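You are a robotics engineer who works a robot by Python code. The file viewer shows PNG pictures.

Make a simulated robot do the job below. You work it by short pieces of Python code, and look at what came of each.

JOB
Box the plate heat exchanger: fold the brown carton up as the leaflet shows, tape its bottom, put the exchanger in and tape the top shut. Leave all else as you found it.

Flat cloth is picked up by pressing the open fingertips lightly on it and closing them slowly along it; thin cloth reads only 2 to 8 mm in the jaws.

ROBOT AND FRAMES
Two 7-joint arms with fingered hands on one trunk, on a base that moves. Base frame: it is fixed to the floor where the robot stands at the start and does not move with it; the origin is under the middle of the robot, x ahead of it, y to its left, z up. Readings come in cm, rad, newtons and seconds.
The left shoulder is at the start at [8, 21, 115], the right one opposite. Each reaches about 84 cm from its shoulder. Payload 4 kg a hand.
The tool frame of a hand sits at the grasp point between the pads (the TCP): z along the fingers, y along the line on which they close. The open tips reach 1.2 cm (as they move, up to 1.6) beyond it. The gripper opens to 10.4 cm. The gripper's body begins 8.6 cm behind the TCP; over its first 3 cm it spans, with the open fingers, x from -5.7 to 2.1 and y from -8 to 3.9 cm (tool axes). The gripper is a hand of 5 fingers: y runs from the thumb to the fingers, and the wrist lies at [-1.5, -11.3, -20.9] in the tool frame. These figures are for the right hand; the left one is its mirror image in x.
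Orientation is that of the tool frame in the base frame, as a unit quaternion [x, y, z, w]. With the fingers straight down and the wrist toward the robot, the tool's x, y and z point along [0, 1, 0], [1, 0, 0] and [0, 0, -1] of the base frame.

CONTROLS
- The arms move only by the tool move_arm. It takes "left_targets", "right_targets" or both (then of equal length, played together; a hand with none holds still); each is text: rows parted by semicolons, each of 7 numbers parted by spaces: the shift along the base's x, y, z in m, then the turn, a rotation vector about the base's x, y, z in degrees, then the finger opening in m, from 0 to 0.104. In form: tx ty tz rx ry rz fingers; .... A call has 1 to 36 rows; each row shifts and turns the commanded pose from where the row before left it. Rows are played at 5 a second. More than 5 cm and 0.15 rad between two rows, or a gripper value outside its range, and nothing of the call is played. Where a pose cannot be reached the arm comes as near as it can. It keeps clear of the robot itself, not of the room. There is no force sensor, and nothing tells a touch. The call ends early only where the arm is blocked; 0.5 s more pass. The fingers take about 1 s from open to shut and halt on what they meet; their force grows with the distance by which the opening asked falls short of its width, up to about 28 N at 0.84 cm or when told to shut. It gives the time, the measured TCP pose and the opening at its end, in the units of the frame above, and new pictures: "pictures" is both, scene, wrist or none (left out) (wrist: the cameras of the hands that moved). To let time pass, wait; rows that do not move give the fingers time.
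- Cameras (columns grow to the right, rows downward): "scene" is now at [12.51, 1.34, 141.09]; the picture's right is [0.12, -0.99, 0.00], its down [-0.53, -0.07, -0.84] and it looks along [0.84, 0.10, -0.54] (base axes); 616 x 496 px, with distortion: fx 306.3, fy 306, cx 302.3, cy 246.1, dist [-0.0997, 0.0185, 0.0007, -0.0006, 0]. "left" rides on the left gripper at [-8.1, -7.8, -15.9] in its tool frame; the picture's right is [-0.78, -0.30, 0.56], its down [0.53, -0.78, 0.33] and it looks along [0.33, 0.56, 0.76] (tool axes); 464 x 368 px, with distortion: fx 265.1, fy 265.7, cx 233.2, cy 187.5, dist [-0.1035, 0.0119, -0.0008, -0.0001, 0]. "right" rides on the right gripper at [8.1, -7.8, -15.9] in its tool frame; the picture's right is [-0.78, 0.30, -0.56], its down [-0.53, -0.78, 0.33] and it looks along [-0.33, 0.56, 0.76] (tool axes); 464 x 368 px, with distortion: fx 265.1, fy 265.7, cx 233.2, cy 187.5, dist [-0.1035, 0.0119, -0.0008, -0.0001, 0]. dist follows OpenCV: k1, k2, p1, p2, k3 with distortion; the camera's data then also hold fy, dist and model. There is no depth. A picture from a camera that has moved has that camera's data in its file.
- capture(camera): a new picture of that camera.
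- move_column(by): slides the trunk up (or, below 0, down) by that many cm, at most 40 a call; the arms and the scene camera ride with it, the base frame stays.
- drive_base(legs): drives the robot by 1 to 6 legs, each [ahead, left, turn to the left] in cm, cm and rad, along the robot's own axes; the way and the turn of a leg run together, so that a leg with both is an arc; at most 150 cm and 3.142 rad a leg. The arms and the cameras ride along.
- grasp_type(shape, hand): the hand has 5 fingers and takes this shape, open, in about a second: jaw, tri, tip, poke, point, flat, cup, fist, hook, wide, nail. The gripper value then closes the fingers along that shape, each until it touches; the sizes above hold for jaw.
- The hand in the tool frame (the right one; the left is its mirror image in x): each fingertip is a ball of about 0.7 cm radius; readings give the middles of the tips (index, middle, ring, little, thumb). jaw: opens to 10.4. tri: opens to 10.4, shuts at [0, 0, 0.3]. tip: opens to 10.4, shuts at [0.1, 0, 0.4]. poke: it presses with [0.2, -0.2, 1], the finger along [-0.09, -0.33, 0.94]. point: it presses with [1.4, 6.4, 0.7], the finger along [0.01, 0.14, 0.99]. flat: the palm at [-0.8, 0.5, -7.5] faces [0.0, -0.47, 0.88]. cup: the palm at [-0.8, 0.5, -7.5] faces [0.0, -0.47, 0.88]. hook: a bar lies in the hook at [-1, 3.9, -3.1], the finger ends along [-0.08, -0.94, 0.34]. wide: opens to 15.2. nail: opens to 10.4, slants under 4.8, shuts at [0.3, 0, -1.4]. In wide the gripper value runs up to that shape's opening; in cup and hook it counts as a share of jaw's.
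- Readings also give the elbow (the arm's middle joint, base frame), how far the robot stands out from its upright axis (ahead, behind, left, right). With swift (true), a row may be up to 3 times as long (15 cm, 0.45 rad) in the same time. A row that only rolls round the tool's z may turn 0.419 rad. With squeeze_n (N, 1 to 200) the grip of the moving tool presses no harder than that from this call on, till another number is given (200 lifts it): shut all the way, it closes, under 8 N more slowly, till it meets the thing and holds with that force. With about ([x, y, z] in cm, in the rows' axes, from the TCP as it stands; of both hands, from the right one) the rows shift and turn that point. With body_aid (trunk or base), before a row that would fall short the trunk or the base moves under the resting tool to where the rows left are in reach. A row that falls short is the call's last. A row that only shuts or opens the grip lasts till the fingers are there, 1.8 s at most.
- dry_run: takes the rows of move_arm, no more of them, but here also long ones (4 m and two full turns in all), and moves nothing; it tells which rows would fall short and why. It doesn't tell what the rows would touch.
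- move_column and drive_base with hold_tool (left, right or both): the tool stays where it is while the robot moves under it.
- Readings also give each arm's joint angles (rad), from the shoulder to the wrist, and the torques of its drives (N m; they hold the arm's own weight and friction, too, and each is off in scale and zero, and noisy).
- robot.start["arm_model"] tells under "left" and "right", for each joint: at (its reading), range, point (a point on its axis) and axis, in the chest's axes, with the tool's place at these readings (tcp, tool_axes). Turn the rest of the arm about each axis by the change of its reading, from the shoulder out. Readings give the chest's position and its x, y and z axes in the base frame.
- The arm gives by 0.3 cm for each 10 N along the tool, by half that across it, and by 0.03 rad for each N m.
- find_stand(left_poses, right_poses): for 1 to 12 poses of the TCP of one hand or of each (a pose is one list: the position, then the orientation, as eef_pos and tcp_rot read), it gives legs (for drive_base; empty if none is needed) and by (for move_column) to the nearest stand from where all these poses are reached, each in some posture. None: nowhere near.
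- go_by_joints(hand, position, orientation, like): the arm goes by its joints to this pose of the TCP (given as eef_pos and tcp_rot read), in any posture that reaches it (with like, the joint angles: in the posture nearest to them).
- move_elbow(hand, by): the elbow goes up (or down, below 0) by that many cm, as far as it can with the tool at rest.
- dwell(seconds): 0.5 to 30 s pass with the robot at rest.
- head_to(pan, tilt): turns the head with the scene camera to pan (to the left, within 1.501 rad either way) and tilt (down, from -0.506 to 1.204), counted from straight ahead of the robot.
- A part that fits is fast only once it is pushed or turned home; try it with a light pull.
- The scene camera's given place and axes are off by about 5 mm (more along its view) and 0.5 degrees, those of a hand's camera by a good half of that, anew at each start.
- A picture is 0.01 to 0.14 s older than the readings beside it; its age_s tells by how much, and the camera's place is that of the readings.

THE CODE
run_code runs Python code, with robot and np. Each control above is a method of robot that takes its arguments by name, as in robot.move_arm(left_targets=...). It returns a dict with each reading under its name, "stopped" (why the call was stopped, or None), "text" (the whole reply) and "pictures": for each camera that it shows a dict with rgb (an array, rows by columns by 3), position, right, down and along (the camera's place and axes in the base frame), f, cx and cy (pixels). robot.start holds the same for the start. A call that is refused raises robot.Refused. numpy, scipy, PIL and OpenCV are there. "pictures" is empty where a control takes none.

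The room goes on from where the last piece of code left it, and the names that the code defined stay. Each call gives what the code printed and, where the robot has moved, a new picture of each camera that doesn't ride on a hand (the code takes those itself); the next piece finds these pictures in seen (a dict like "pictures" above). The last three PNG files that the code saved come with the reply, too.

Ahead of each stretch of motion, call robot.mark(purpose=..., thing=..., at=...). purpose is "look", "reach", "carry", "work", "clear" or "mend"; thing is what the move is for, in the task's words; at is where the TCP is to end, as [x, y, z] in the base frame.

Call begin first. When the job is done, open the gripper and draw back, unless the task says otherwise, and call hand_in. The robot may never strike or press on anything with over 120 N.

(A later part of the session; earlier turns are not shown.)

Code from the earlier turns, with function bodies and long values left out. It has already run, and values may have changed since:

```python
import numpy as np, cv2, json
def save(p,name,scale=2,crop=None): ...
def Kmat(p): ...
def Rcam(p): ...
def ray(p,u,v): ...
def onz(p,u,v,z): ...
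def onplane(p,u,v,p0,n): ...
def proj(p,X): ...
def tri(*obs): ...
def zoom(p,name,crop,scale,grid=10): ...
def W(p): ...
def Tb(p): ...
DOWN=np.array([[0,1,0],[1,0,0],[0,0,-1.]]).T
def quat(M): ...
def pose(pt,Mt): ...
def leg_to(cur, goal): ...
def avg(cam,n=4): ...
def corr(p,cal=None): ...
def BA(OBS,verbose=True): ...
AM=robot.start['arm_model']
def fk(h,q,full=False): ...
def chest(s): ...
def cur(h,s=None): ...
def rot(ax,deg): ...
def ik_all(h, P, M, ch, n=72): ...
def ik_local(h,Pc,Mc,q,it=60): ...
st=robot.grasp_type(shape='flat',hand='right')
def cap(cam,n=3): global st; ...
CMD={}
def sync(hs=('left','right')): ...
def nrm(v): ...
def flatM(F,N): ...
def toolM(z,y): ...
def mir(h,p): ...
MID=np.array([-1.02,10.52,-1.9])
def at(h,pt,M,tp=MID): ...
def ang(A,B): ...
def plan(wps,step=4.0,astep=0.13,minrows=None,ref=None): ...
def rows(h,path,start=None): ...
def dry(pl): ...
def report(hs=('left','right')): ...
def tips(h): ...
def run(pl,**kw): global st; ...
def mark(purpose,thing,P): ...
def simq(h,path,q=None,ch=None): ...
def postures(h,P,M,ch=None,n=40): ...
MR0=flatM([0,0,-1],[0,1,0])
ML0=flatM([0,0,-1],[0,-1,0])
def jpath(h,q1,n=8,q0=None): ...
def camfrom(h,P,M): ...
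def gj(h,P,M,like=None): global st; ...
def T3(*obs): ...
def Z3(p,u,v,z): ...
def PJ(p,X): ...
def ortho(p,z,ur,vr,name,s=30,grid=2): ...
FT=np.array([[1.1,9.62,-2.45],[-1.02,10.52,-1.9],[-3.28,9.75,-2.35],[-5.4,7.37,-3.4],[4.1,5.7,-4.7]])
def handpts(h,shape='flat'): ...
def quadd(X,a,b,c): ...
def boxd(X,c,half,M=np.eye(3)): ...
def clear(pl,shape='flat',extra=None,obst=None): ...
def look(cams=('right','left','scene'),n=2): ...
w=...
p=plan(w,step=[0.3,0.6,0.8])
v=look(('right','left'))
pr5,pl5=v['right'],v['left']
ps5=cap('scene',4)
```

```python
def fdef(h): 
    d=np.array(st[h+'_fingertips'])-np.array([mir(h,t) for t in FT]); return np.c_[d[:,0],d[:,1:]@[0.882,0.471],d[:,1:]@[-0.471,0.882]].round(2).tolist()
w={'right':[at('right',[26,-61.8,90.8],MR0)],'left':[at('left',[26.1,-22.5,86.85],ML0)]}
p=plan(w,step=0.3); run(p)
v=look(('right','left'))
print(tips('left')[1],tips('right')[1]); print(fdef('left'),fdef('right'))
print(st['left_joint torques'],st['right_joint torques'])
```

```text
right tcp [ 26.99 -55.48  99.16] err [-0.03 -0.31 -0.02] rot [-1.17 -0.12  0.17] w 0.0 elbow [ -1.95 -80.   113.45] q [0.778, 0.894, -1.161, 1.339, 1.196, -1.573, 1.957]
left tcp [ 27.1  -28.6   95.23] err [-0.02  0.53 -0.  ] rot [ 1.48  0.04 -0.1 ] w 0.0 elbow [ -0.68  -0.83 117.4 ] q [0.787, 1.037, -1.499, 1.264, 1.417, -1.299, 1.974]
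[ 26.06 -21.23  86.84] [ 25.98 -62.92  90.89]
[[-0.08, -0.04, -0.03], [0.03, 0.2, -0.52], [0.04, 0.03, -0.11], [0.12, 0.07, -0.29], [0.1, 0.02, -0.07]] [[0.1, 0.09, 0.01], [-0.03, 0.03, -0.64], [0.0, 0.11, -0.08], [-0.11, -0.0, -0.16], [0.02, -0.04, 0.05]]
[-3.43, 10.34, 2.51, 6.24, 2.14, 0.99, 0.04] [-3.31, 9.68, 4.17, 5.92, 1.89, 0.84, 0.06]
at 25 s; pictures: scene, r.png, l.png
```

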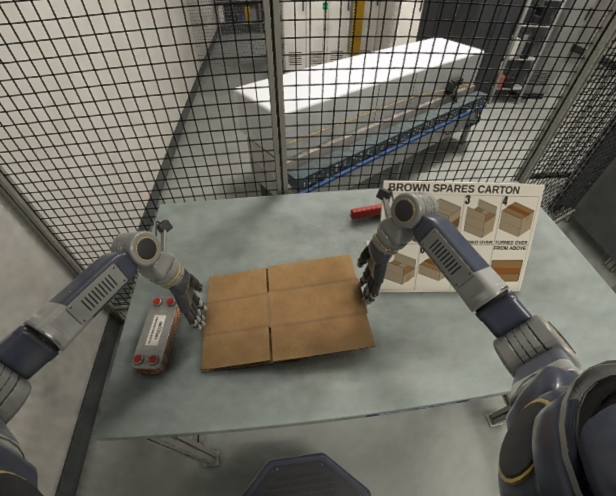

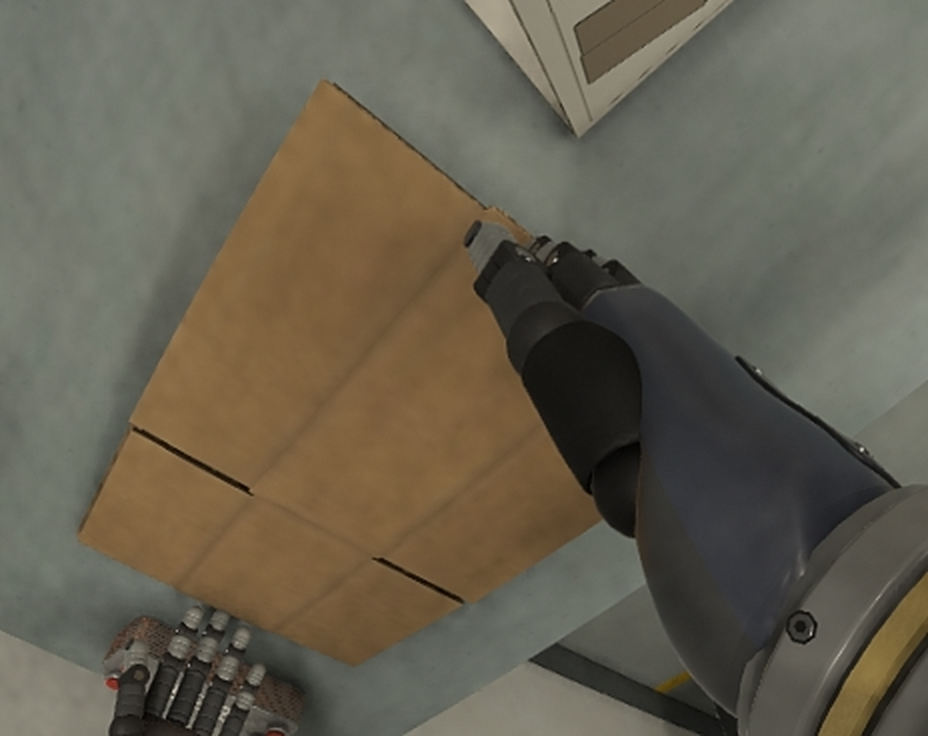

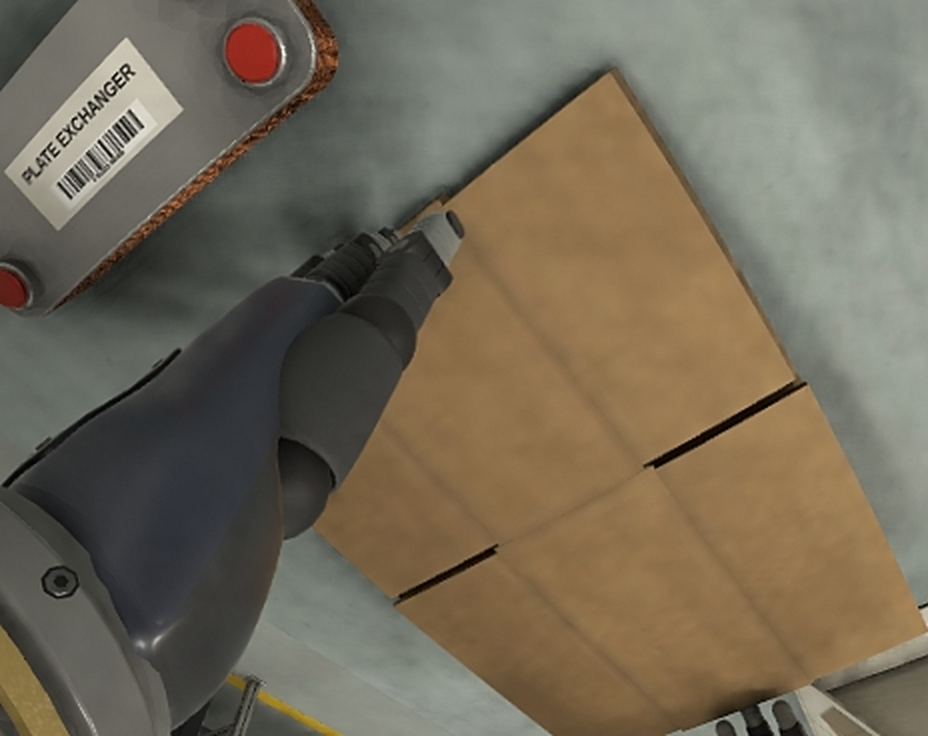

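```python
def state():
    print('tips',tips('left')[1],tips('right')[1]); print(fdef('left')[:3],fdef('right')[:3]); print(st['left_joint torques'],st['right_joint torques'])
w={'right':[at('right',[26,-61.2,91.0],MR0)],'left':[at('left',[26.1,-23.2,86.9],ML0)]}
p=plan(w,step=0.3); run(p)
v=look(('right','left')); state()
```

```text
right tcp [ 27.16 -55.26  99.44] err [ 0.14 -0.7   0.06] rot [-2.01 -0.1  -0.05] w 0.0 elbow [ -1.45 -79.93 113.81] q [0.766, 0.902, -1.161, 1.347, 1.185, -1.58, 1.981]
left tcp [ 27.04 -29.29  95.32] err [-0.08  0.55  0.04] rot [ 2.41  0.03 -0.05] w 0.0 elbow [ -0.25  -0.92 117.67] q [0.77, 1.045, -1.501, 1.272, 1.401, -1.302, 2.007]
tips [ 26.   -22.04  87.16] [ 26.08 -62.73  91.15]
[[-0.08, -0.04, -0.03], [0.02, 0.07, -0.27], [0.04, 0.03, -0.11]] [[0.1, 0.09, 0.01], [-0.07, 0.16, -0.54], [0.0, 0.11, -0.08]]
[-4.78, 8.6, 1.87, 6.13, 2.61, 1.29, 0.03] [-5.41, 8.41, 3.89, 6.82, 2.99, 1.33, 0.04]
at 26 s; pictures: scene, r.png, l.png
```

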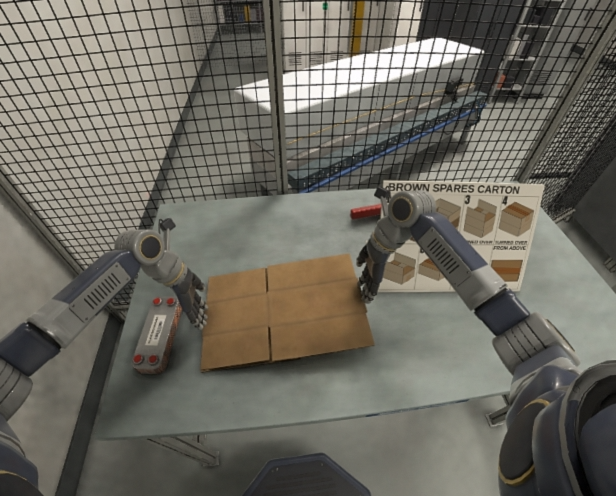

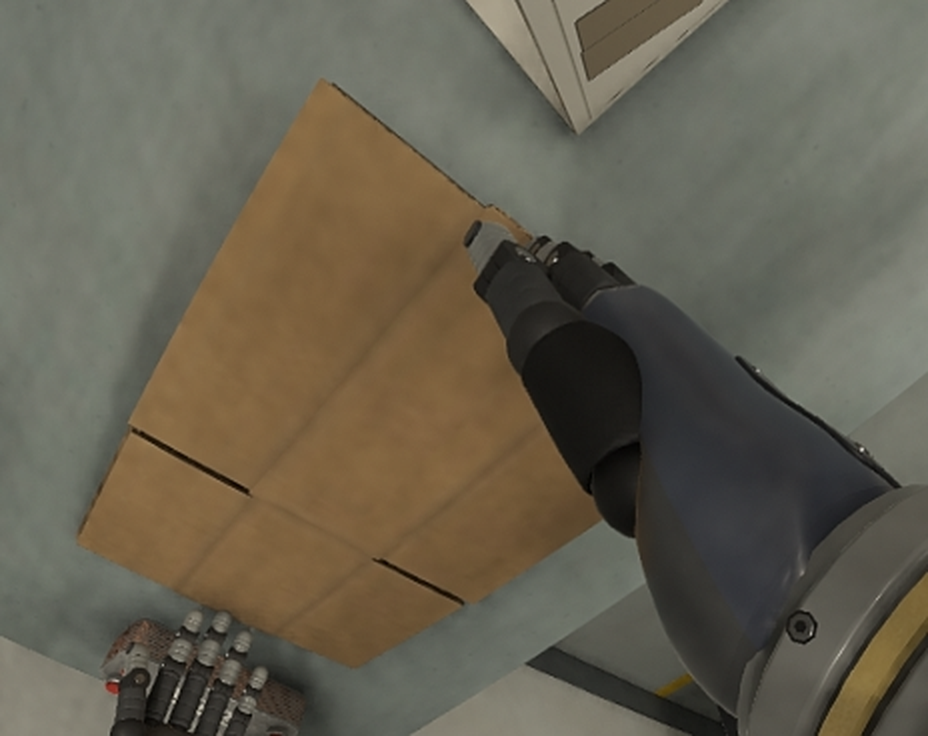

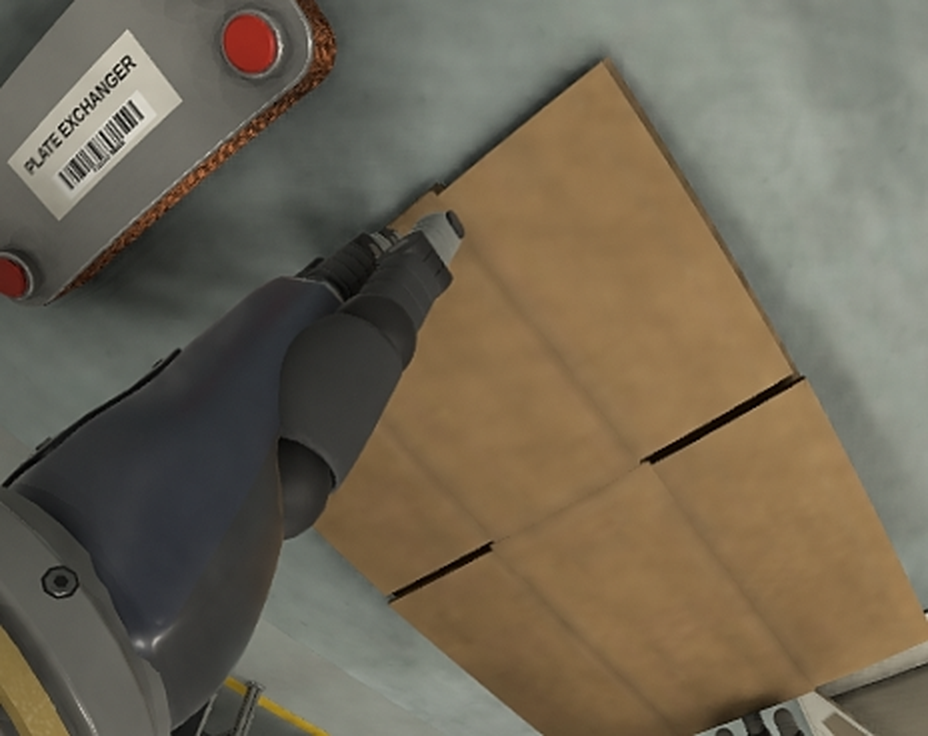

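```python
def palmdown(pitch,yaw=0):
    a=np.radians(pitch); return rot('z',yaw)@flatM([np.cos(a),0,-np.sin(a)],[-np.sin(a),0,-np.cos(a)])
ML1=rot('v',-20)@ML0
w={'right':[at('right',[26,-62.6,88.8],MR0),at('right',[26,-63.4,87.2],MR0),at('right',[25.7,-64.7,87.3],MR0)],
   'left':[at('left',[26.1,-22.4,86.95],ML0),at('left',[26.1,-22.0,87.0],ML0),at('left',[26.1,-21.3,88.2],ML0)]}
pA=plan(w,step=[1.3,0.9,1.0]); clear(pA)
mark('mend','brown carton',pA['right'][-1][0]); run(pA)
w={'right':[at('right',[21,-64,92],rot('z',10)@rot('v',-8)@MR0),at('right',[12,-58,93],palmdown(68,25)),at('right',[10.3,-53.5,88.5],palmdown(60))],
   'left':[at('left',[26.5,-27,91.5],rot('v',-4)@ML0),at('left',[27.5,-43,92],rot('v',-15)@ML0),at('left',[28,-49,89.3],ML1)]}
p=plan(w,step=[3,4,3]); clear(p); dry(p)
for h in p:
    for q,e,el,wr in simq(h,p[h])[::3]: print(h,q,round(e,2),el,wr)
```

```text
right {'leaflet': (3.2, 6, [4.0, 6.0, -5.0]), 'exch': (45.5, 0, [1.0, 10.0, -2.0]), 'table': (0.5, 4, [-1.0, 11.0, -2.0])}
left {'leaflet': (44.1, 0, [-1.0, 10.0, -2.0]), 'exch': (5.1, 6, [-1.0, 8.0, -4.0]), 'table': (0.2, 0, [1.0, 11.0, -2.0])}
right tcp [ 26.87 -57.96  95.87] err [0.15 0.11 0.19] rot [-0.06 -0.08  0.44] w 0.0 elbow [ -3.63 -80.1  112.71] q [0.841, 0.845, -1.192, 1.264, 1.189, -1.517, 1.827]
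left tcp [ 26.74 -28.07  96.69] err [-0.38 -0.13  0.11] rot [ 0.13  0.13 -0.13] w 0.0 elbow [ -0.92  -0.15 117.93] q [0.817, 1.052, -1.494, 1.285, 1.449, -1.314, 1.96]
right {'leaflet': (5.7, 0, [4.0, 6.0, -5.0]), 'exch': (34.7, 21, [4.0, 6.0, -5.0]), 'table': (1.8, 21, [-1.0, 11.0, -2.0])}
left {'leaflet': (18.3, 21, [1.0, 11.0, -2.0]), 'exch': (7.2, 0, [-1.0, 10.0, -2.0]), 'table': (2.5, 21, [1.0, 11.0, -2.0])}
dry [22, 22] every row is in reach
left fingertips at the last pose, as now bent (base frame): [[95.1, 0.9, 91.1], [93.6, -0.2, 89.4], [91.2, -0.5, 89.4], [88.5, -1.5, 91.0], [96.1, 1.5, 96.3]]
right fingertips at the last pose, as now bent (base frame): [[77.5, -8.3, 89.4], [78.1, -10.4, 88.3], [79.3, -12.4, 89.3], [78.9, -14.9, 91.6], [74.4, -6.3, 93.5]]
right [ 0.93  0.81 -1.22  1.42  1.17 -1.56  1.82] 0.0 [ -5.34 -80.96 111.75] [ 22.48 -71.1  117.49]
right [ 1.1   0.78 -1.3   1.67  1.17 -1.65  1.66] 0.0 [ -9.01 -82.02 111.05] [ 17.4  -70.91 120.18]
right [ 1.13  0.83 -1.38  1.73  1.19 -1.71  1.38] 0.0 [ -8.98 -83.3  112.26] [ 16.41 -69.76 120.98]
right [ 1.13  0.88 -1.46  1.8   1.19 -1.75  1.12] 0.0 [ -8.58 -84.46 113.64] [ 15.24 -67.94 121.63]
right [ 1.13  0.94 -1.55  1.88  1.15 -1.76  0.88] 0.0 [ -8.01 -85.42 115.03] [ 13.41 -65.49 121.99]
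right [ 1.11  0.98 -1.67  1.99  1.08 -1.75  0.68] 0.0 [ -7.24 -86.11 116.37] [ 10.58 -62.54 121.94]
right [ 1.14  0.97 -1.81  2.11  0.94 -1.71  0.69] 0.0 [ -7.75 -86.25 116.27] [  6.51 -60.2  121.01]
right [ 1.08  0.73 -2.04  2.1   0.56 -1.65  1.17] 0.0 [ -8.32 -81.84 111.15] [  1.8  -53.98 116.21]
left [ 0.79  1.06 -1.48  1.32  1.44 -1.3   2.02] 0.0 [ -0.24  -0.69 118.26] [ 25.1  -16.87 117.84]
left [ 0.72  1.08 -1.48  1.42  1.37 -1.25  2.17] 0.0 [  1.35  -1.88 118.58] [ 23.76 -21.9  119.67]
left [ 0.65  1.07 -1.49  1.45  1.31 -1.2   2.27] 0.0 [  2.59  -3.28 118.43] [ 22.87 -25.44 119.7 ]
left [ 0.58  1.07 -1.5   1.47  1.25 -1.16  2.35] 0.02 [  3.62  -4.6  118.33] [ 22.   -28.36 119.64]
left [ 0.52  1.06 -1.5   1.47  1.18 -1.12  2.43] 0.02 [  4.62  -6.03 118.25] [ 21.15 -31.11 119.51]
left [ 0.43  1.06 -1.51  1.47  1.11 -1.09  2.51] 0.0 [  5.74  -7.85 118.23] [ 20.31 -34.13 119.32]
left [ 0.32  1.06 -1.51  1.44  1.02 -1.05  2.61] 0.0 [  6.98 -10.44 118.14] [ 19.28 -37.87 118.73]
left [ 0.17  1.02 -1.53  1.34  0.88 -0.95  2.71] 0.0 [  7.71 -14.26 117.19] [ 17.9  -42.51 115.68]
at 28 s; pictures: scene
```

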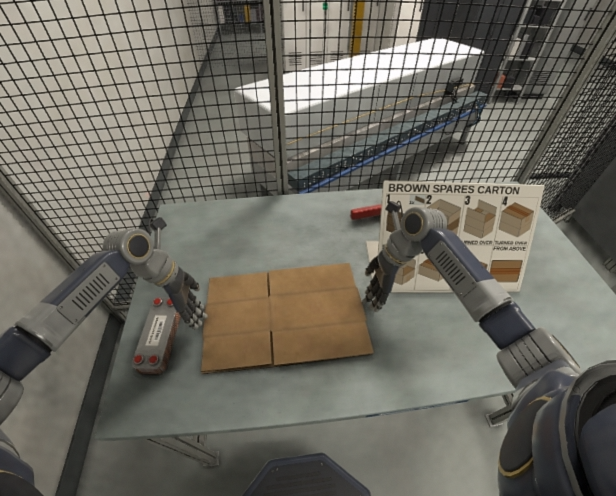

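```python
mark('reach','brown carton',p['right'][-1][0]); run(p)
v=look(('right','left')); state()
pr6,pl6=v['right'],v['left']
```

```text
right tcp [  0.5  -52.56  92.6 ] err [ 0.13 -0.08  0.15] rot [0.02 0.33 0.19] w 0.0 elbow [ -8.73 -81.78 111.31] q [1.091, 0.733, -2.028, 2.105, 0.571, -1.66, 1.154]
left tcp [ 25.81 -55.58  97.55] err [-0.28  0.05  0.02] rot [ 0.47  0.43 -0.38] w 0.0 elbow [  7.66 -14.34 117.19] q [0.166, 1.025, -1.52, 1.342, 0.88, -0.97, 2.714]
tips [ 27.57 -48.84  89.28] [ 10.43 -53.49  88.51]
[[-0.08, -0.04, -0.03], [0.15, 0.04, -0.05], [0.04, 0.03, -0.11]] [[0.1, 0.09, 0.01], [0.05, 0.09, 0.03], [0.0, 0.11, -0.08]]
[-0.1, 13.16, 2.98, 4.34, -0.1, 0.57, -0.06] [-0.34, 5.26, 3.31, 5.1, -0.28, 0.14, 0.04]
at 33 s; pictures: scene, r.png, l.png
```

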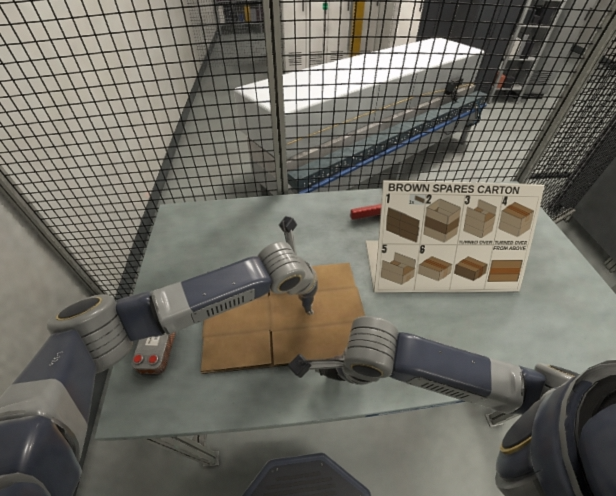

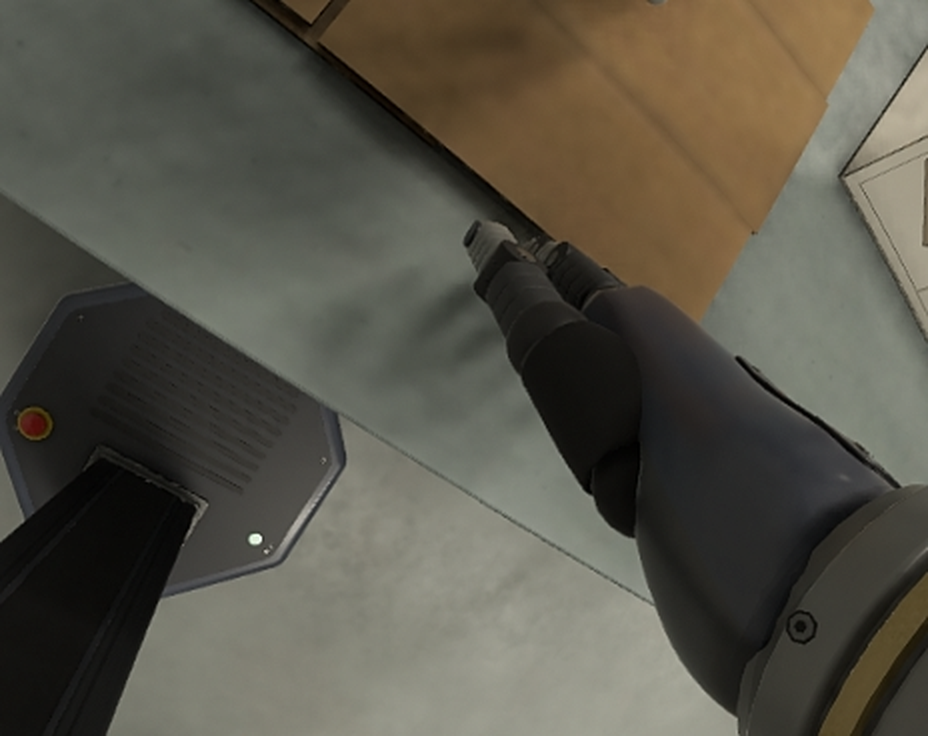

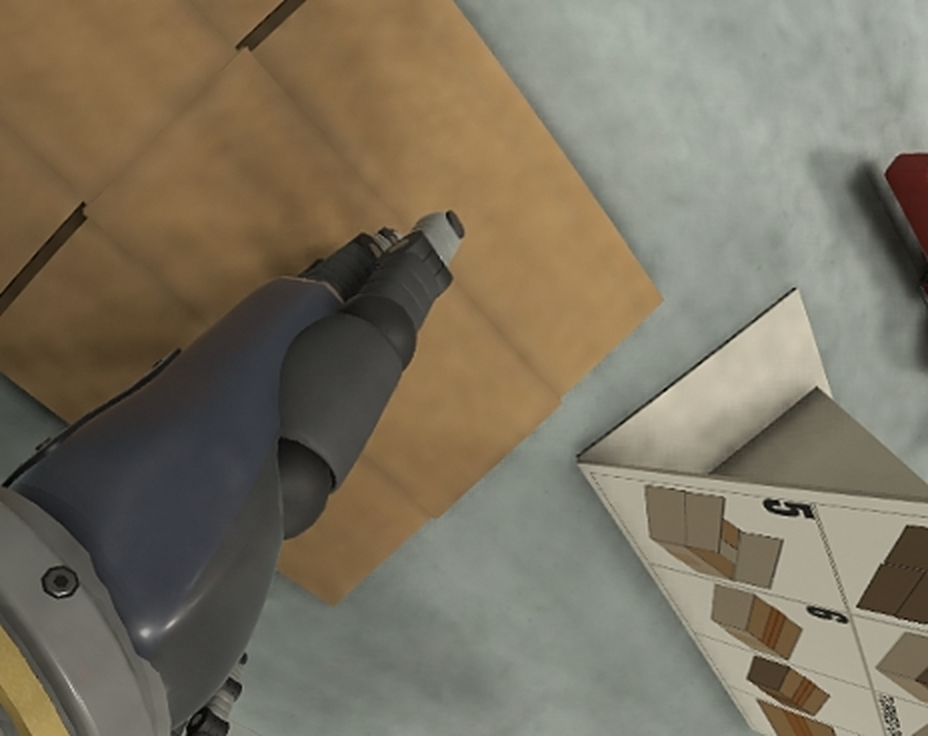

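```python
print(Z3(pr6,159.5,20.5,87.4),Z3(pr6,260,103,87.4),Z3(pr6,377,116,87.4),Z3(pl6,166,302,87.4))
w={'right':[at('right',[10.9,-53.5,86.85],palmdown(60))],'left':[at('left',[28,-49,87.5],ML1)]}
p=plan(w,step=0.6); mark('work','brown carton',p['right'][-1][0]); run(p)
v=look(('right','left')); state()
zoom(v['right'],'r.png',(110,0,330,160),5,10)
```

```text
[ 11.64 -39.02  87.4 ] [ 11.69 -49.97  87.4 ] [ 19.82 -62.14  87.4 ] [ 12.2  -62.16  87.4 ]
right tcp [  1.04 -52.6   90.96] err [ 0.08 -0.12  0.16] rot [0.08 0.24 0.18] w 0.0 elbow [ -8.48 -81.93 110.99] q [1.084, 0.738, -2.049, 2.047, 0.564, -1.599, 1.145]
left tcp [ 25.87 -55.66  96.17] err [-0.22 -0.03  0.44] rot [ 1.31  0.32 -0.4 ] w 0.0 elbow [  7.65 -14.64 116.88] q [0.152, 1.014, -1.538, 1.309, 0.869, -0.949, 2.716]
tips [ 27.76 -48.93  88.05] [ 10.98 -53.53  86.88]
[[-0.08, -0.04, -0.03], [0.03, 0.03, 0.08], [0.04, 0.03, -0.11]] [[0.1, 0.09, 0.01], [0.05, 0.09, 0.03], [0.0, 0.11, -0.08]]
[-0.36, 10.56, 0.63, 1.4, -0.16, 0.05, 0.13] [-0.09, 4.89, 3.21, 4.95, -0.33, 0.21, 0.11]
at 34 s; pictures: scene, l.png, r.png
```

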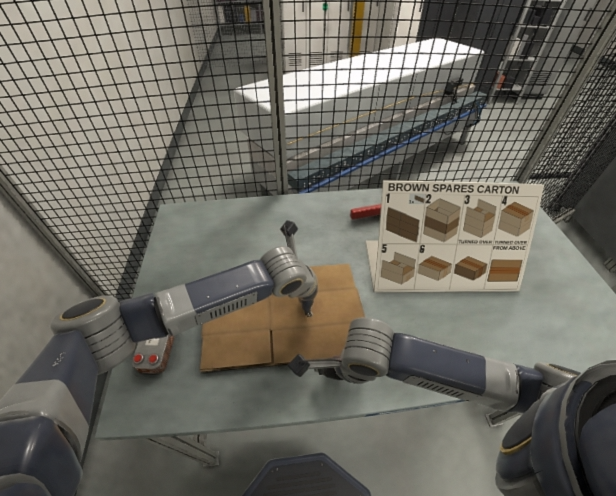

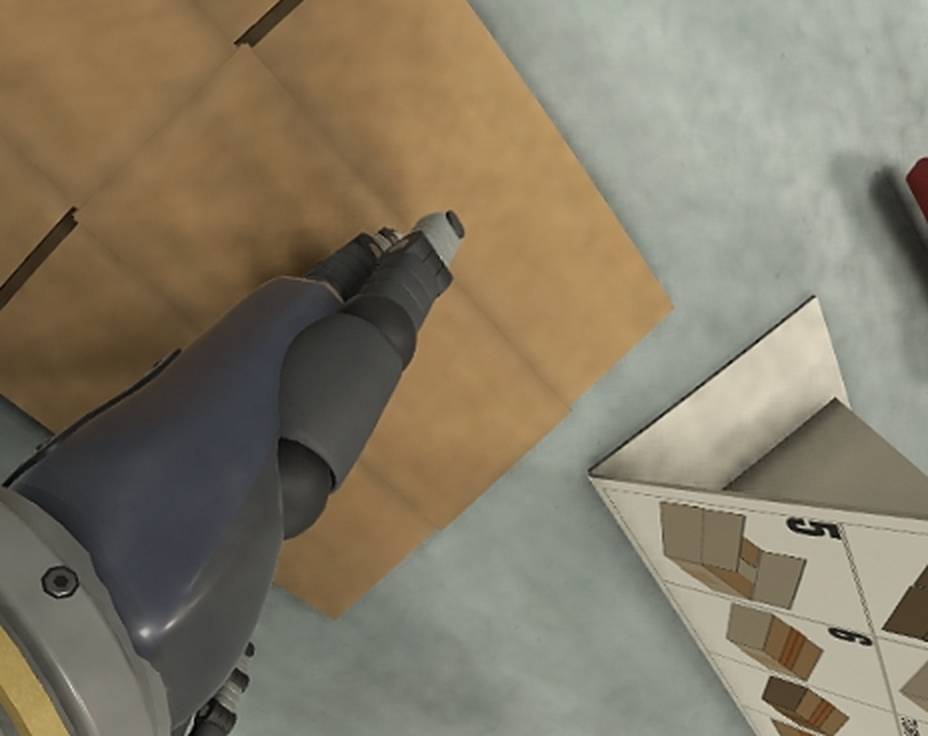

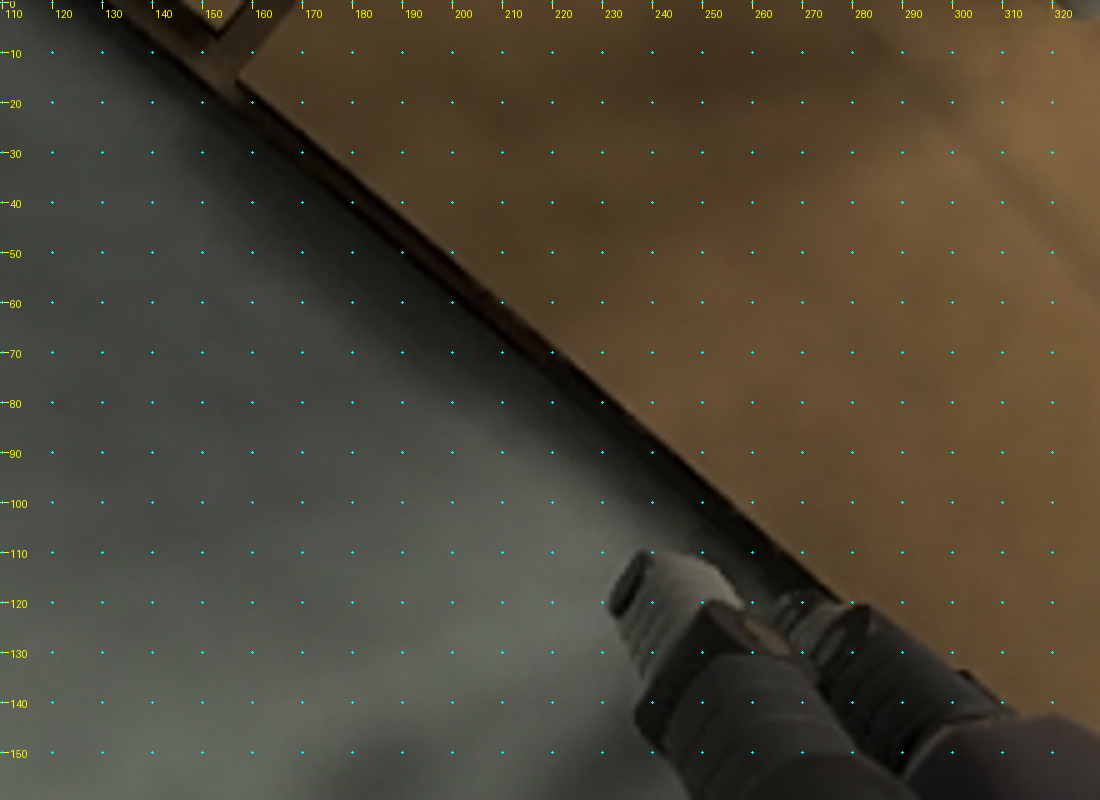

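```python
w={'right':[at('right',[11.85,-53.5,86.97],palmdown(59)),at('right',[12.0,-53.5,88.0],palmdown(42)),at('right',[12.45,-53.5,89.1],palmdown(24))]}
p=plan(w,step=[0.45,2.5,2.5],ref=MID); clear(p); dry(p); run(p)
v=look(('right','left')); state()
```

```text
right {'leaflet': (21.2, 1, [-3.0, 10.0, -2.0]), 'exch': (34.3, 1, [4.0, 6.0, -5.0]), 'table': (0.1, 0, [-1.0, 11.0, -2.0])}
dry [8] right hand would fall short: row 7, 8 (row 7: joint 3 at its end (1 is at the shoulder); short by 0.5 cm and 0.07 rad; another posture of the arm reaches the last pose; with body_aid the robot looks for a place from which the rows are in reach)
right fingertips at the last pose, as now bent (base frame): [[79.1, -7.6, 89.5], [80.9, -9.3, 89.1], [80.9, -11.8, 89.6], [79.5, -14.7, 90.6], [74.2, -6.4, 91.6]]
right tcp [  1.51 -52.51  87.66] err [-0.58 -0.03  1.21] rot [-0.18 10.24 -0.04] w 0.0 elbow [ -4.36 -83.44 114.71] q [0.993, 0.881, -2.56, 2.107, -0.094, -1.415, 1.756]
tips [ 28.15 -49.01  87.87] [ 12.4  -53.5   88.49]
[[-0.08, -0.04, -0.03], [0.06, 0.13, 0.0], [0.04, 0.03, -0.11]] [[0.1, 0.09, 0.01], [0.03, 0.15, -0.18], [0.0, 0.11, -0.08]]
[-0.23, 8.69, -0.15, 2.23, 0.61, -0.5, 0.24] [-0.5, 5.11, 3.0, 5.24, -0.87, -0.11, 0.07]
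at 37 s; pictures: scene, r.png, l.png
```

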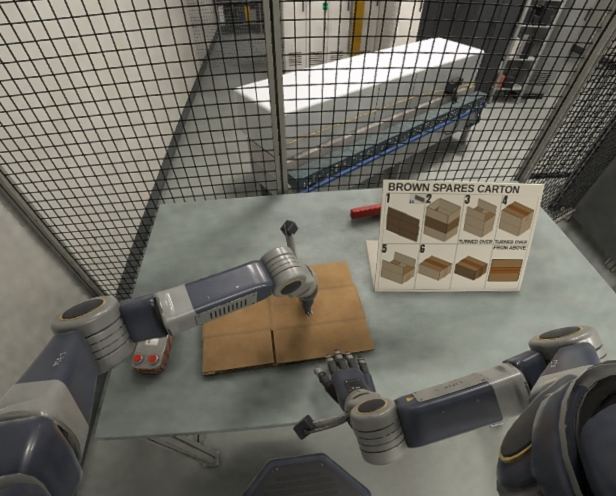

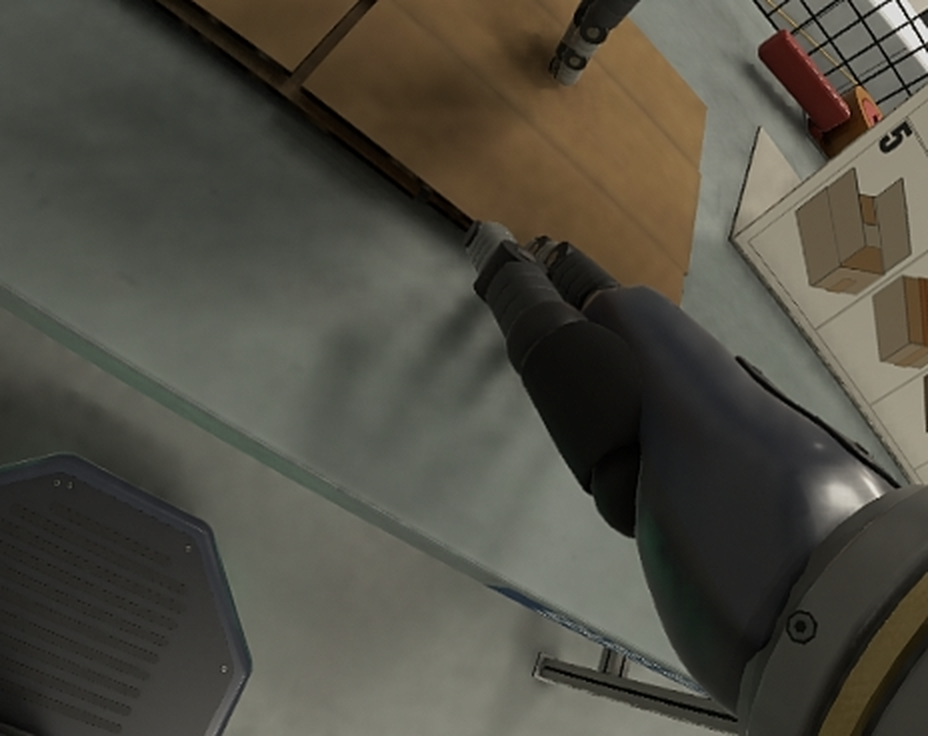

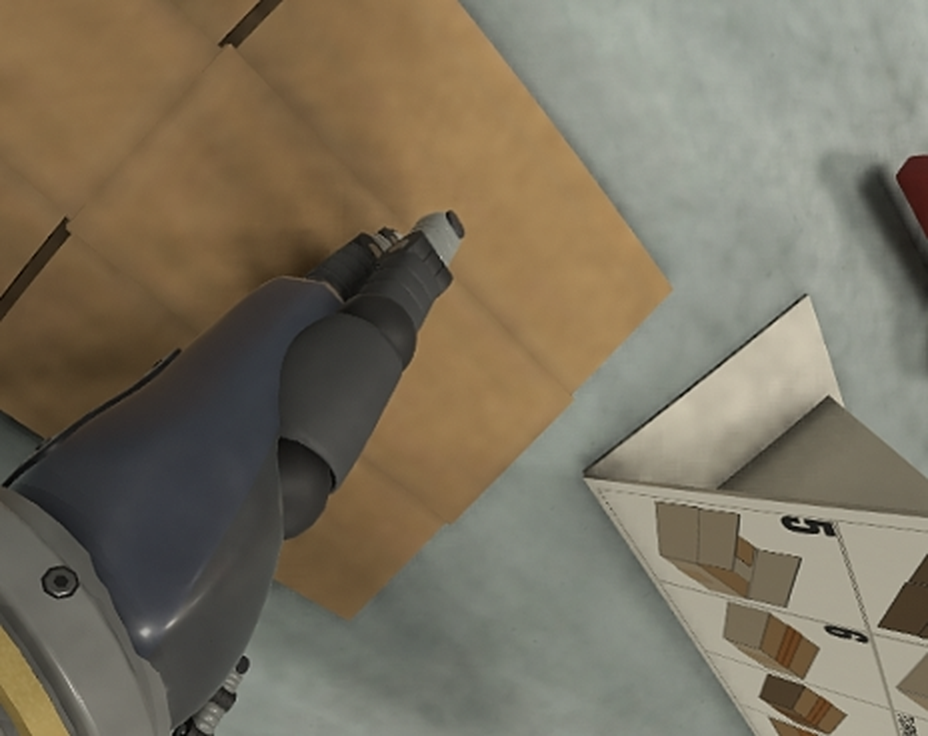

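```python
pr7,pl7=v['right'],v['left']; ps7=cap('scene',4)
zoom(pr7,'r.png',(110,0,370,170),4.5,10); zoom(ps7,'s.png',(250,280,400,400),7,10)
print('fr',T3((pl7,336,145),(pr7,353,52.5)),'cnr',T3((pl7,226,261.5),(pr7,344,136)),'cfr',T3((pl7,287,199),(pr7,350,87)))
print(Z3(pr7,150.5,42.5,87.35),Z3(pl7,175,309.5,87.35))
print(tips('right'))
```

```text
fr (array([ 40.09, -61.73,  86.7 ]), [0.15, 0.15]) cnr (array([ 21.67, -62.95,  86.56]), [0.07, 0.07]) cfr (array([ 31.82, -62.59,  86.41]), [0.09, 0.09])
[ 12.16 -39.54  87.35] [ 13.52 -62.57  87.35]
[[ 11.4  -51.31  89.01]
 [ 12.4  -53.5   88.49]
 [ 11.6  -55.79  88.97]
 [  9.29 -58.01  90.4 ]
 [  7.62 -48.38  91.7 ]]
at 37 s; pictures: r.png, s.png
```

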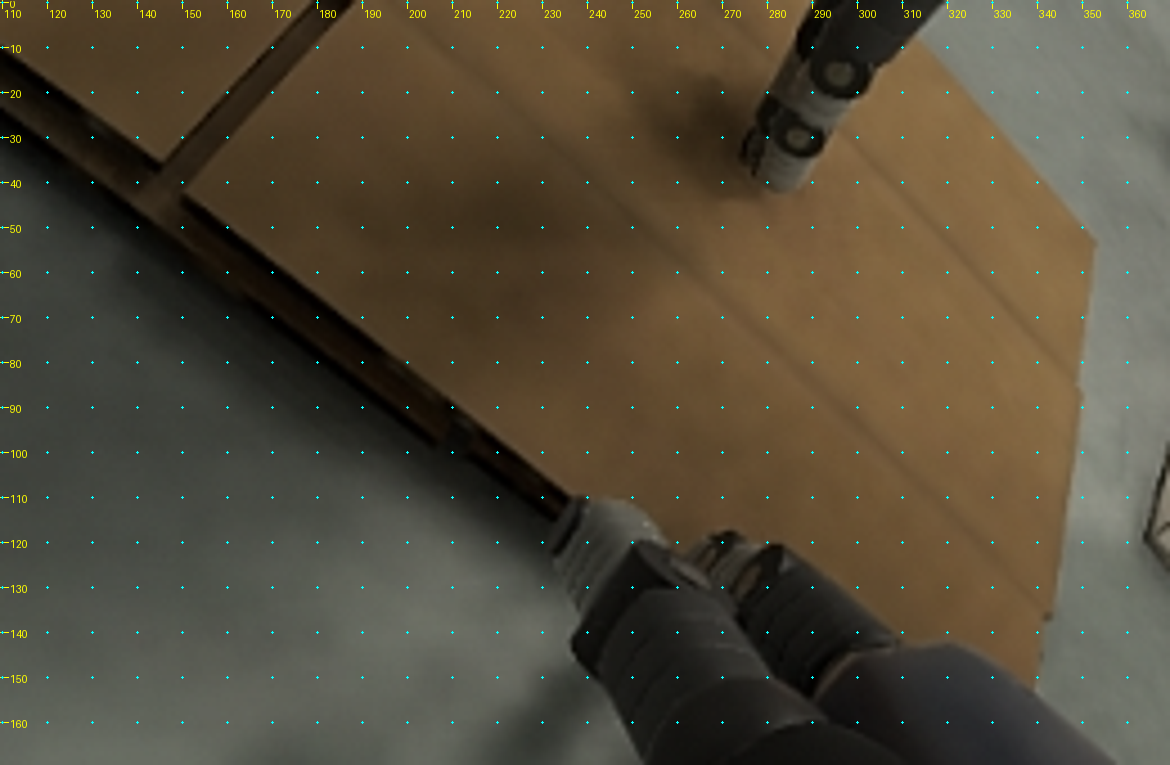

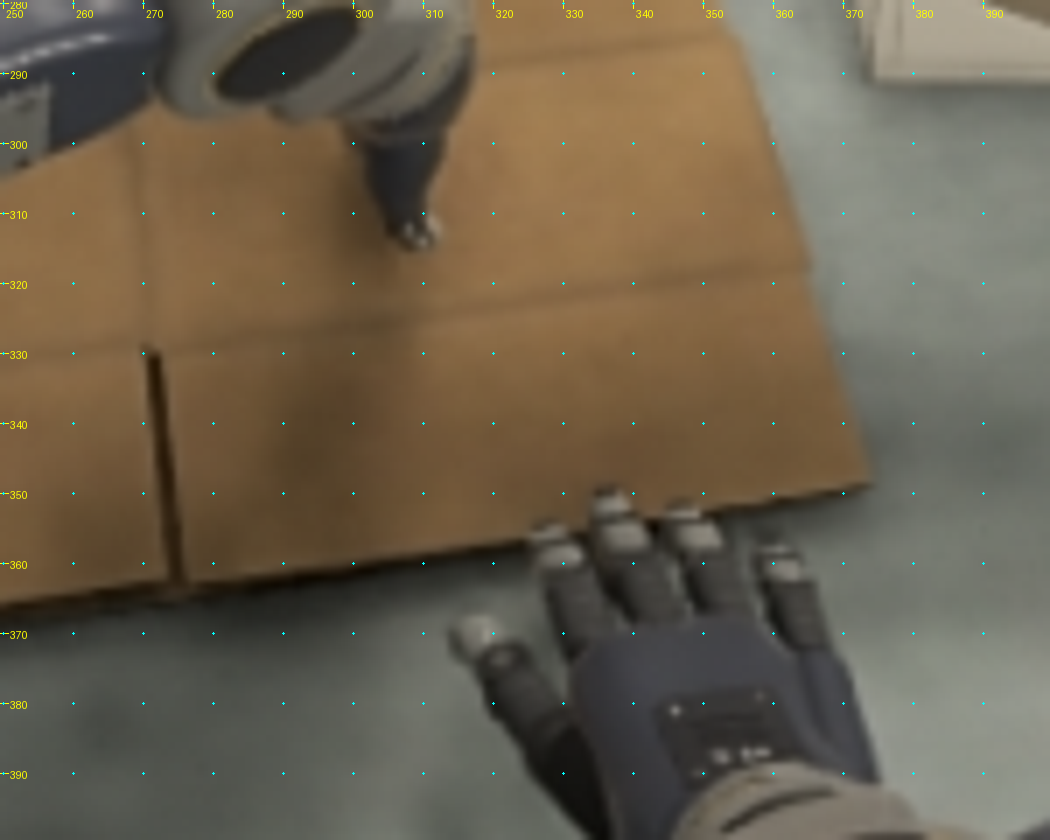

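```python
sync(['right'])
def ok(pl):
    r=dry(pl); return r['text'].startswith('every row is in reach')
FJ=np.array([-0.3,5.9,0.38]); THB=np.array([0,-5.95,0.2])
MJ=rot('v',-5)@DOWN
print((MJ@(mir('left',THB)-mir('left',FJ))))
MRp=palmdown(40,22)
w={'right':[at('right',[10.3,-53.8,89],palmdown(38,8)),at('right',[9.3,-54.5,88.3],MRp)],'left':[at('left',[28,-48.5,90.3],ML1),at('left',[27,-46.5,92.5],rot('z',20)@ML1)]}
pA=plan(w,step=2.5,ref=MID); clear(pA); print(ok(pA))
sv=dict(CMD); CMD['left']=pA['left'][-1][:2]; CMD['right']=pA['right'][-1][:2]
wl={'left':[at('left',[23.6,-43.6,90.2],MJ,FJ),at('left',[23.6,-43.6,87.6],MJ,FJ),at('left',[23.6,-43.6,87.6],rot('v',33)@MJ,FJ)]}
pB=plan(wl,ref=FJ); CMD.update(sv)
ok({'left':pA['left']+pB['left']})
for q,e,el,wr in simq('left',pA['left']+pB['left'])[::3]: print(q,round(e,2),el,wr)
```

```text
[-11.82  -0.3   -0.85]
right {'leaflet': (22.1, 0, [-3.0, 10.0, -2.0]), 'exch': (35.2, 0, [4.0, 6.0, -5.0]), 'table': (1.5, 4, [-1.0, 11.0, -2.0])}
left {'leaflet': (18.4, 0, [1.0, 11.0, -2.0]), 'exch': (29.9, 4, [-1.0, 10.0, -2.0]), 'table': (2.3, 0, [1.0, 11.0, -2.0])}
dry [5, 5] right hand would fall short: row 1, 2, 3, 4, 5 (row 1: joint 3 at its end (1 is at the shoulder); short by 1.1 cm and 0.052 rad; another posture of the arm reaches the last pose; with body_aid the robot looks for a place from which the rows are in reach)
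left fingertips at the last pose, as now bent (base frame): [[93.0, 3.4, 94.3], [91.8, 2.3, 92.4], [89.8, 0.7, 92.6], [87.6, -1.2, 94.2], [93.7, 4.2, 99.5]]
right fingertips at the last pose, as now bent (base frame): [[76.2, -10.3, 89.1], [78.4, -11.3, 88.5], [79.4, -13.5, 89.0], [79.4, -16.5, 90.7], [71.7, -10.6, 92.2]]
False
dry [27] every row is in reach
left fingertips at the last pose, as now bent (base frame): [[92.3, 4.0, 88.3], [92.1, 6.3, 87.4], [90.9, 8.3, 88.3], [88.8, 9.8, 90.4], [91.1, 0.5, 92.2]]
[ 0.18  1.02 -1.53  1.33  0.89 -0.95  2.7 ] 0.02 [  7.37 -14.2  117.12] [ 17.88 -42.32 115.46]
[ 0.16  1.01 -1.45  1.42  0.71 -1.12  3.  ] 0.0 [  7.22 -14.71 116.68] [ 16.17 -43.36 118.39]
[ 0.14  0.88 -1.32  1.5   0.51 -1.33  2.83] 0.0 [  4.84 -15.51 113.3 ] [ 14.03 -43.56 119.03]
[ 0.19  0.93 -1.46  1.57  0.51 -1.38  2.61] 0.0 [  5.72 -14.21 114.78] [ 11.94 -43.38 118.57]
[ 0.22  0.99 -1.62  1.62  0.48 -1.4   2.4 ] 0.0 [  6.73 -13.38 116.49] [  9.71 -43.29 117.27]
[ 0.21  1.05 -1.78  1.65  0.43 -1.4   2.21] 0.0 [  7.84 -13.23 118.34] [  7.53 -43.12 115.13]
[ 0.18  1.11 -1.95  1.65  0.37 -1.37  2.04] 0.0 [  8.97 -13.94 120.12] [  5.61 -42.76 112.24]
[ 0.13  1.09 -2.09  1.56  0.27 -1.3   1.97] 0.0 [  9.22 -15.48 119.87] [  4.57 -42.4  107.33]
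[ 0.17  1.2  -1.92  1.47  0.8  -1.18  1.58] 0.0 [ 10.1  -14.14 122.63] [ 12.38 -42.4  112.62]
at 37 s; pictures: scene
```

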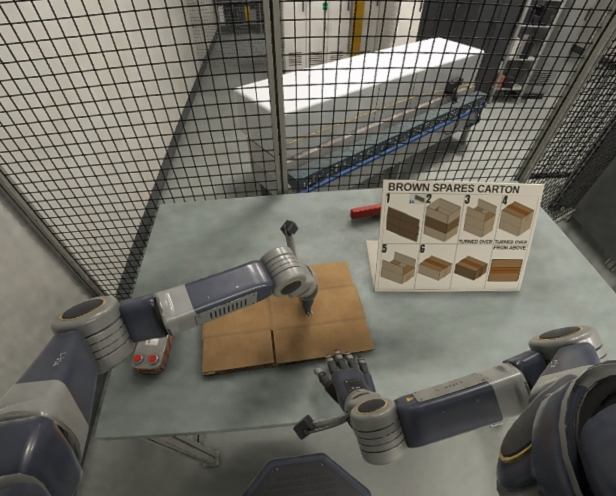

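```python
def family(h,P,M,ch,q0,n=14,ds=0.25):
    """walk the null space both ways from a solution near q0"""
    c,Rc=ch; Pc=Rc.T@(np.array(P)-c); Mc=Rc.T@M; rg=np.array(AM[h]['range'])
    q,e=ik_local(h,Pc,Mc,q0); out=[]
    if e>0.3: print('   no solution near',q,e); return out
    for sg in (1,-1):
        qq=q.copy(); prev=None; L=[]
        for i in range(n):
            P_,M_,pts,axs=fk(h,qq,True); J=np.r_[np.cross(axs,P_-pts).T,20*axs.T]; nv=np.linalg.svd(J)[2][-1]
            if prev is None: nv=nv*sg
            elif nv@prev<0: nv=-nv
            prev=nv; q2=qq+ds*nv
            if (q2<rg[:,0]).any() or (q2>rg[:,1]).any(): break
            qq,e=ik_local(h,Pc,Mc,q2); L.append(qq)
        out=L[::-1]+[q]+out if sg==-1 else L
    return [(x,c+Rc@fk(h,x,True)[2][3]) for x in out]
ch0=chest(st); chb=(ch0[0]+[-8,0,0],ch0[1])
for nm,ch in (('here',ch0),('back',chb)):
    print(nm)
    for x,el in family('right',*at('right',[9.3,-54.5,88.3],MRp),ch,st['right_joint angles'],20,0.3)[::2]: print('  ',x,el)
```

```text
here
   no solution near [ 1.33  1.09 -2.57  2.19  0.13 -1.    1.12] 1.1269404331223773
back
   [ 1.7   0.65 -2.29  2.03  0.32 -1.16  0.36] [-28.8  -81.82 109.65]
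   [ 1.36  0.93 -2.28  2.03  0.37 -1.03  0.75] [-21.23 -87.46 115.78]
   [ 1.08  1.2  -2.37  2.03  0.36 -0.9   1.16] [-12.56 -88.55 123.15]
   [ 0.8   1.42 -2.51  2.03  0.28 -0.79  1.6 ] [ -4.97 -85.14 129.91]
at 37 s; pictures: none, as the robot has not moved
```

```python
for nm,ch in (('here',ch0),('back',chb),('back low',(ch0[0]+[-8,0,-10],ch0[1]))):
    print(nm)
    for h,vv,M0,q0 in (('left',-35,ML0,[0.6,1.05,-1.5,1.45,1.3,-1.2,2.3]),('right',-53.5,MR0,[0.6,1.0,-1.3,1.4,1.3,-1.5,2.2])):
        path=[at(h,np.array([26,vv,98+6*np.sin(np.radians(a)*1.7)])+rot('v',-a)@[0,0,-5],rot('v',-a)@M0) for a in np.linspace(0,90,31)]
        for q,e,el,wr in simq(h,path,np.array(q0),ch)[::6]: print('  ',h,q,round(e,2),el,wr)
```

```text
here
   left [ 0.49  1.12 -1.42  1.31  1.42 -1.29  2.3 ] 0.01 [  5.34  -6.28 119.64] [ 25.52 -28.5  121.25]
   left [ 0.64  1.1  -1.5   1.65  1.12 -1.14  2.46] 0.0 [  2.71  -3.11 119.28] [ 18.37 -28.5  123.02]
   left [ 0.77  1.02 -1.62  1.88  0.7  -1.01  2.59] 0.0 [ -0.43  -1.47 117.38] [ 11.96 -28.51 121.79]
   left [ 0.94  0.83 -1.82  1.97  0.16 -0.85  2.65] 0.0 [ -5.71  -1.56 113.01] [  6.92 -28.51 117.28]
   left [ 1.27  0.56 -2.1   1.88 -0.5  -0.53  2.74] 0.0 [-14.14  -4.41 107.92] [  3.75 -28.51 109.81]
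   left [ 1.87  0.29 -2.45  1.7  -1.25 -0.13  3.  ] 2.43 [-21.58 -11.62 104.56] [  3.42 -28.31 103.71]
   right [ 0.61  1.   -1.27  1.36  1.3  -1.45  2.2 ] 0.0 [  2.47 -78.57 116.03] [ 25.53 -59.99 121.25]
   right [ 0.78  0.93 -1.35  1.69  1.05 -1.31  2.26] 0.0 [ -1.43 -80.9  114.36] [ 18.37 -59.99 123.02]
   right [ 0.97  0.8  -1.49  1.92  0.74 -1.13  2.25] 0.0 [ -6.37 -81.6  111.73] [ 11.95 -59.99 121.79]
   right [ 1.26  0.62 -1.79  2.01  0.36 -0.83  2.17] 0.0 [-13.34 -80.44 108.57] [  6.92 -59.99 117.28]
   right [ 1.69  0.49 -2.22  1.92 -0.06 -0.36  2.17] 0.0 [-20.29 -77.8  106.81] [  3.75 -59.99 109.8 ]
   right [ 1.87  0.41 -2.36  1.75 -1.15 -0.05  3.  ] 2.82 [-22.19 -75.29 105.82] [  3.76 -60.2  104.17]
back
   left [ 0.28  1.21 -1.32  0.87  1.52 -1.3   2.06] 0.0 [  0.92 -11.23 121.91] [ 25.52 -28.5  121.25]
   left [ 0.48  1.18 -1.41  1.29  1.27 -1.09  2.24] 0.0 [ -1.84  -6.32 121.11] [ 18.37 -28.5  123.02]
   left [ 0.62  1.11 -1.51  1.57  0.89 -0.9   2.42] 0.0 [ -4.77  -3.64 119.38] [ 11.96 -28.5  121.79]
   left [ 0.74  0.91 -1.61  1.7   0.36 -0.73  2.53] 0.0 [ -9.25  -3.3  114.56] [  6.92 -28.5  117.28]
   left [ 0.9   0.56 -1.65  1.65 -0.23 -0.43  2.54] 0.0 [-17.03  -6.88 107.59] [  3.75 -28.5  109.81]
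   left [ 0.72  0.07 -1.06  1.38 -0.55  0.19  2.18] 0.01 [-25.56 -18.71 102.85] [  2.75 -28.49 100.26]
   right [ 0.38  1.13 -1.17  0.92  1.38 -1.41  1.99] 0.0 [ -0.75 -74.47 119.27] [ 25.52 -59.99 121.25]
   right [ 0.59  1.04 -1.24  1.34  1.16 -1.24  2.11] 0.0 [ -4.6  -78.46 117.08] [ 18.37 -59.99 123.02]
   right [ 0.75  0.92 -1.33  1.61  0.87 -1.04  2.15] 0.0 [ -8.91 -80.26 114.2 ] [ 11.95 -59.99 121.79]
   right [ 0.92  0.72 -1.47  1.74  0.52 -0.78  2.11] 0.0 [-14.64 -79.65 110.01] [  6.92 -59.99 117.28]
   right [ 1.16  0.47 -1.66  1.69  0.21 -0.36  1.98] 0.0 [-21.22 -76.34 106.1 ] [  3.75 -59.99 109.8 ]
   right [ 1.32  0.28 -1.74  1.42  0.01  0.19  1.83] 0.0 [-24.71 -71.67 103.97] [  2.75 -59.99 100.25]
back low
   left [ 0.29  1.37 -1.24  0.95  1.58 -1.47  2.17] 0.02 [  2.03 -10.39 116.29] [ 25.51 -28.51 121.24]
   left [ 0.46  1.35 -1.28  1.35  1.38 -1.27  2.31] 0.0 [ -0.22  -5.99 115.84] [ 18.37 -28.5  123.02]
   left [ 0.59  1.31 -1.35  1.64  1.07 -1.09  2.45] 0.0 [ -2.54  -3.15 114.64] [ 11.96 -28.5  121.79]
   left [ 0.68  1.17 -1.47  1.82  0.61 -0.92  2.58] 0.0 [ -5.41  -1.82 110.97] [  6.92 -28.51 117.28]
   left [ 0.8   0.88 -1.59  1.86  0.01 -0.7   2.63] 0.0 [-10.74  -2.87 103.75] [  3.75 -28.51 109.81]
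   left [ 0.97  0.39 -1.57  1.69 -0.69 -0.23  2.65] 0.01 [-20.55 -10.19  95.17] [  2.75 -28.5  100.26]
   right [ 0.39  1.29 -1.09  1.    1.44 -1.58  2.11] 0.0 [  0.8  -75.25 113.51] [ 25.52 -59.99 121.25]
   right [ 0.55  1.23 -1.12  1.39  1.28 -1.42  2.2 ] 0.0 [ -2.08 -78.99 111.83] [ 18.37 -59.99 123.02]
   right [ 0.69  1.13 -1.18  1.68  1.03 -1.23  2.25] 0.0 [ -5.3  -81.24 109.34] [ 11.96 -59.99 121.79]
   right [ 0.82  0.96 -1.3   1.86  0.68 -1.    2.24] 0.0 [ -9.74 -81.85 105.07] [  6.92 -59.99 117.28]
   right [ 1.    0.68 -1.49  1.9   0.27 -0.65  2.15] 0.0 [-16.39 -79.71  99.33] [  3.75 -59.99 109.8 ]
   right [ 1.24  0.39 -1.67  1.73 -0.04 -0.12  2.  ] 0.0 [-23.07 -74.5   95.05] [  2.75 -59.99 100.25]
at 37 s; pictures: none, as the robot has not moved
```

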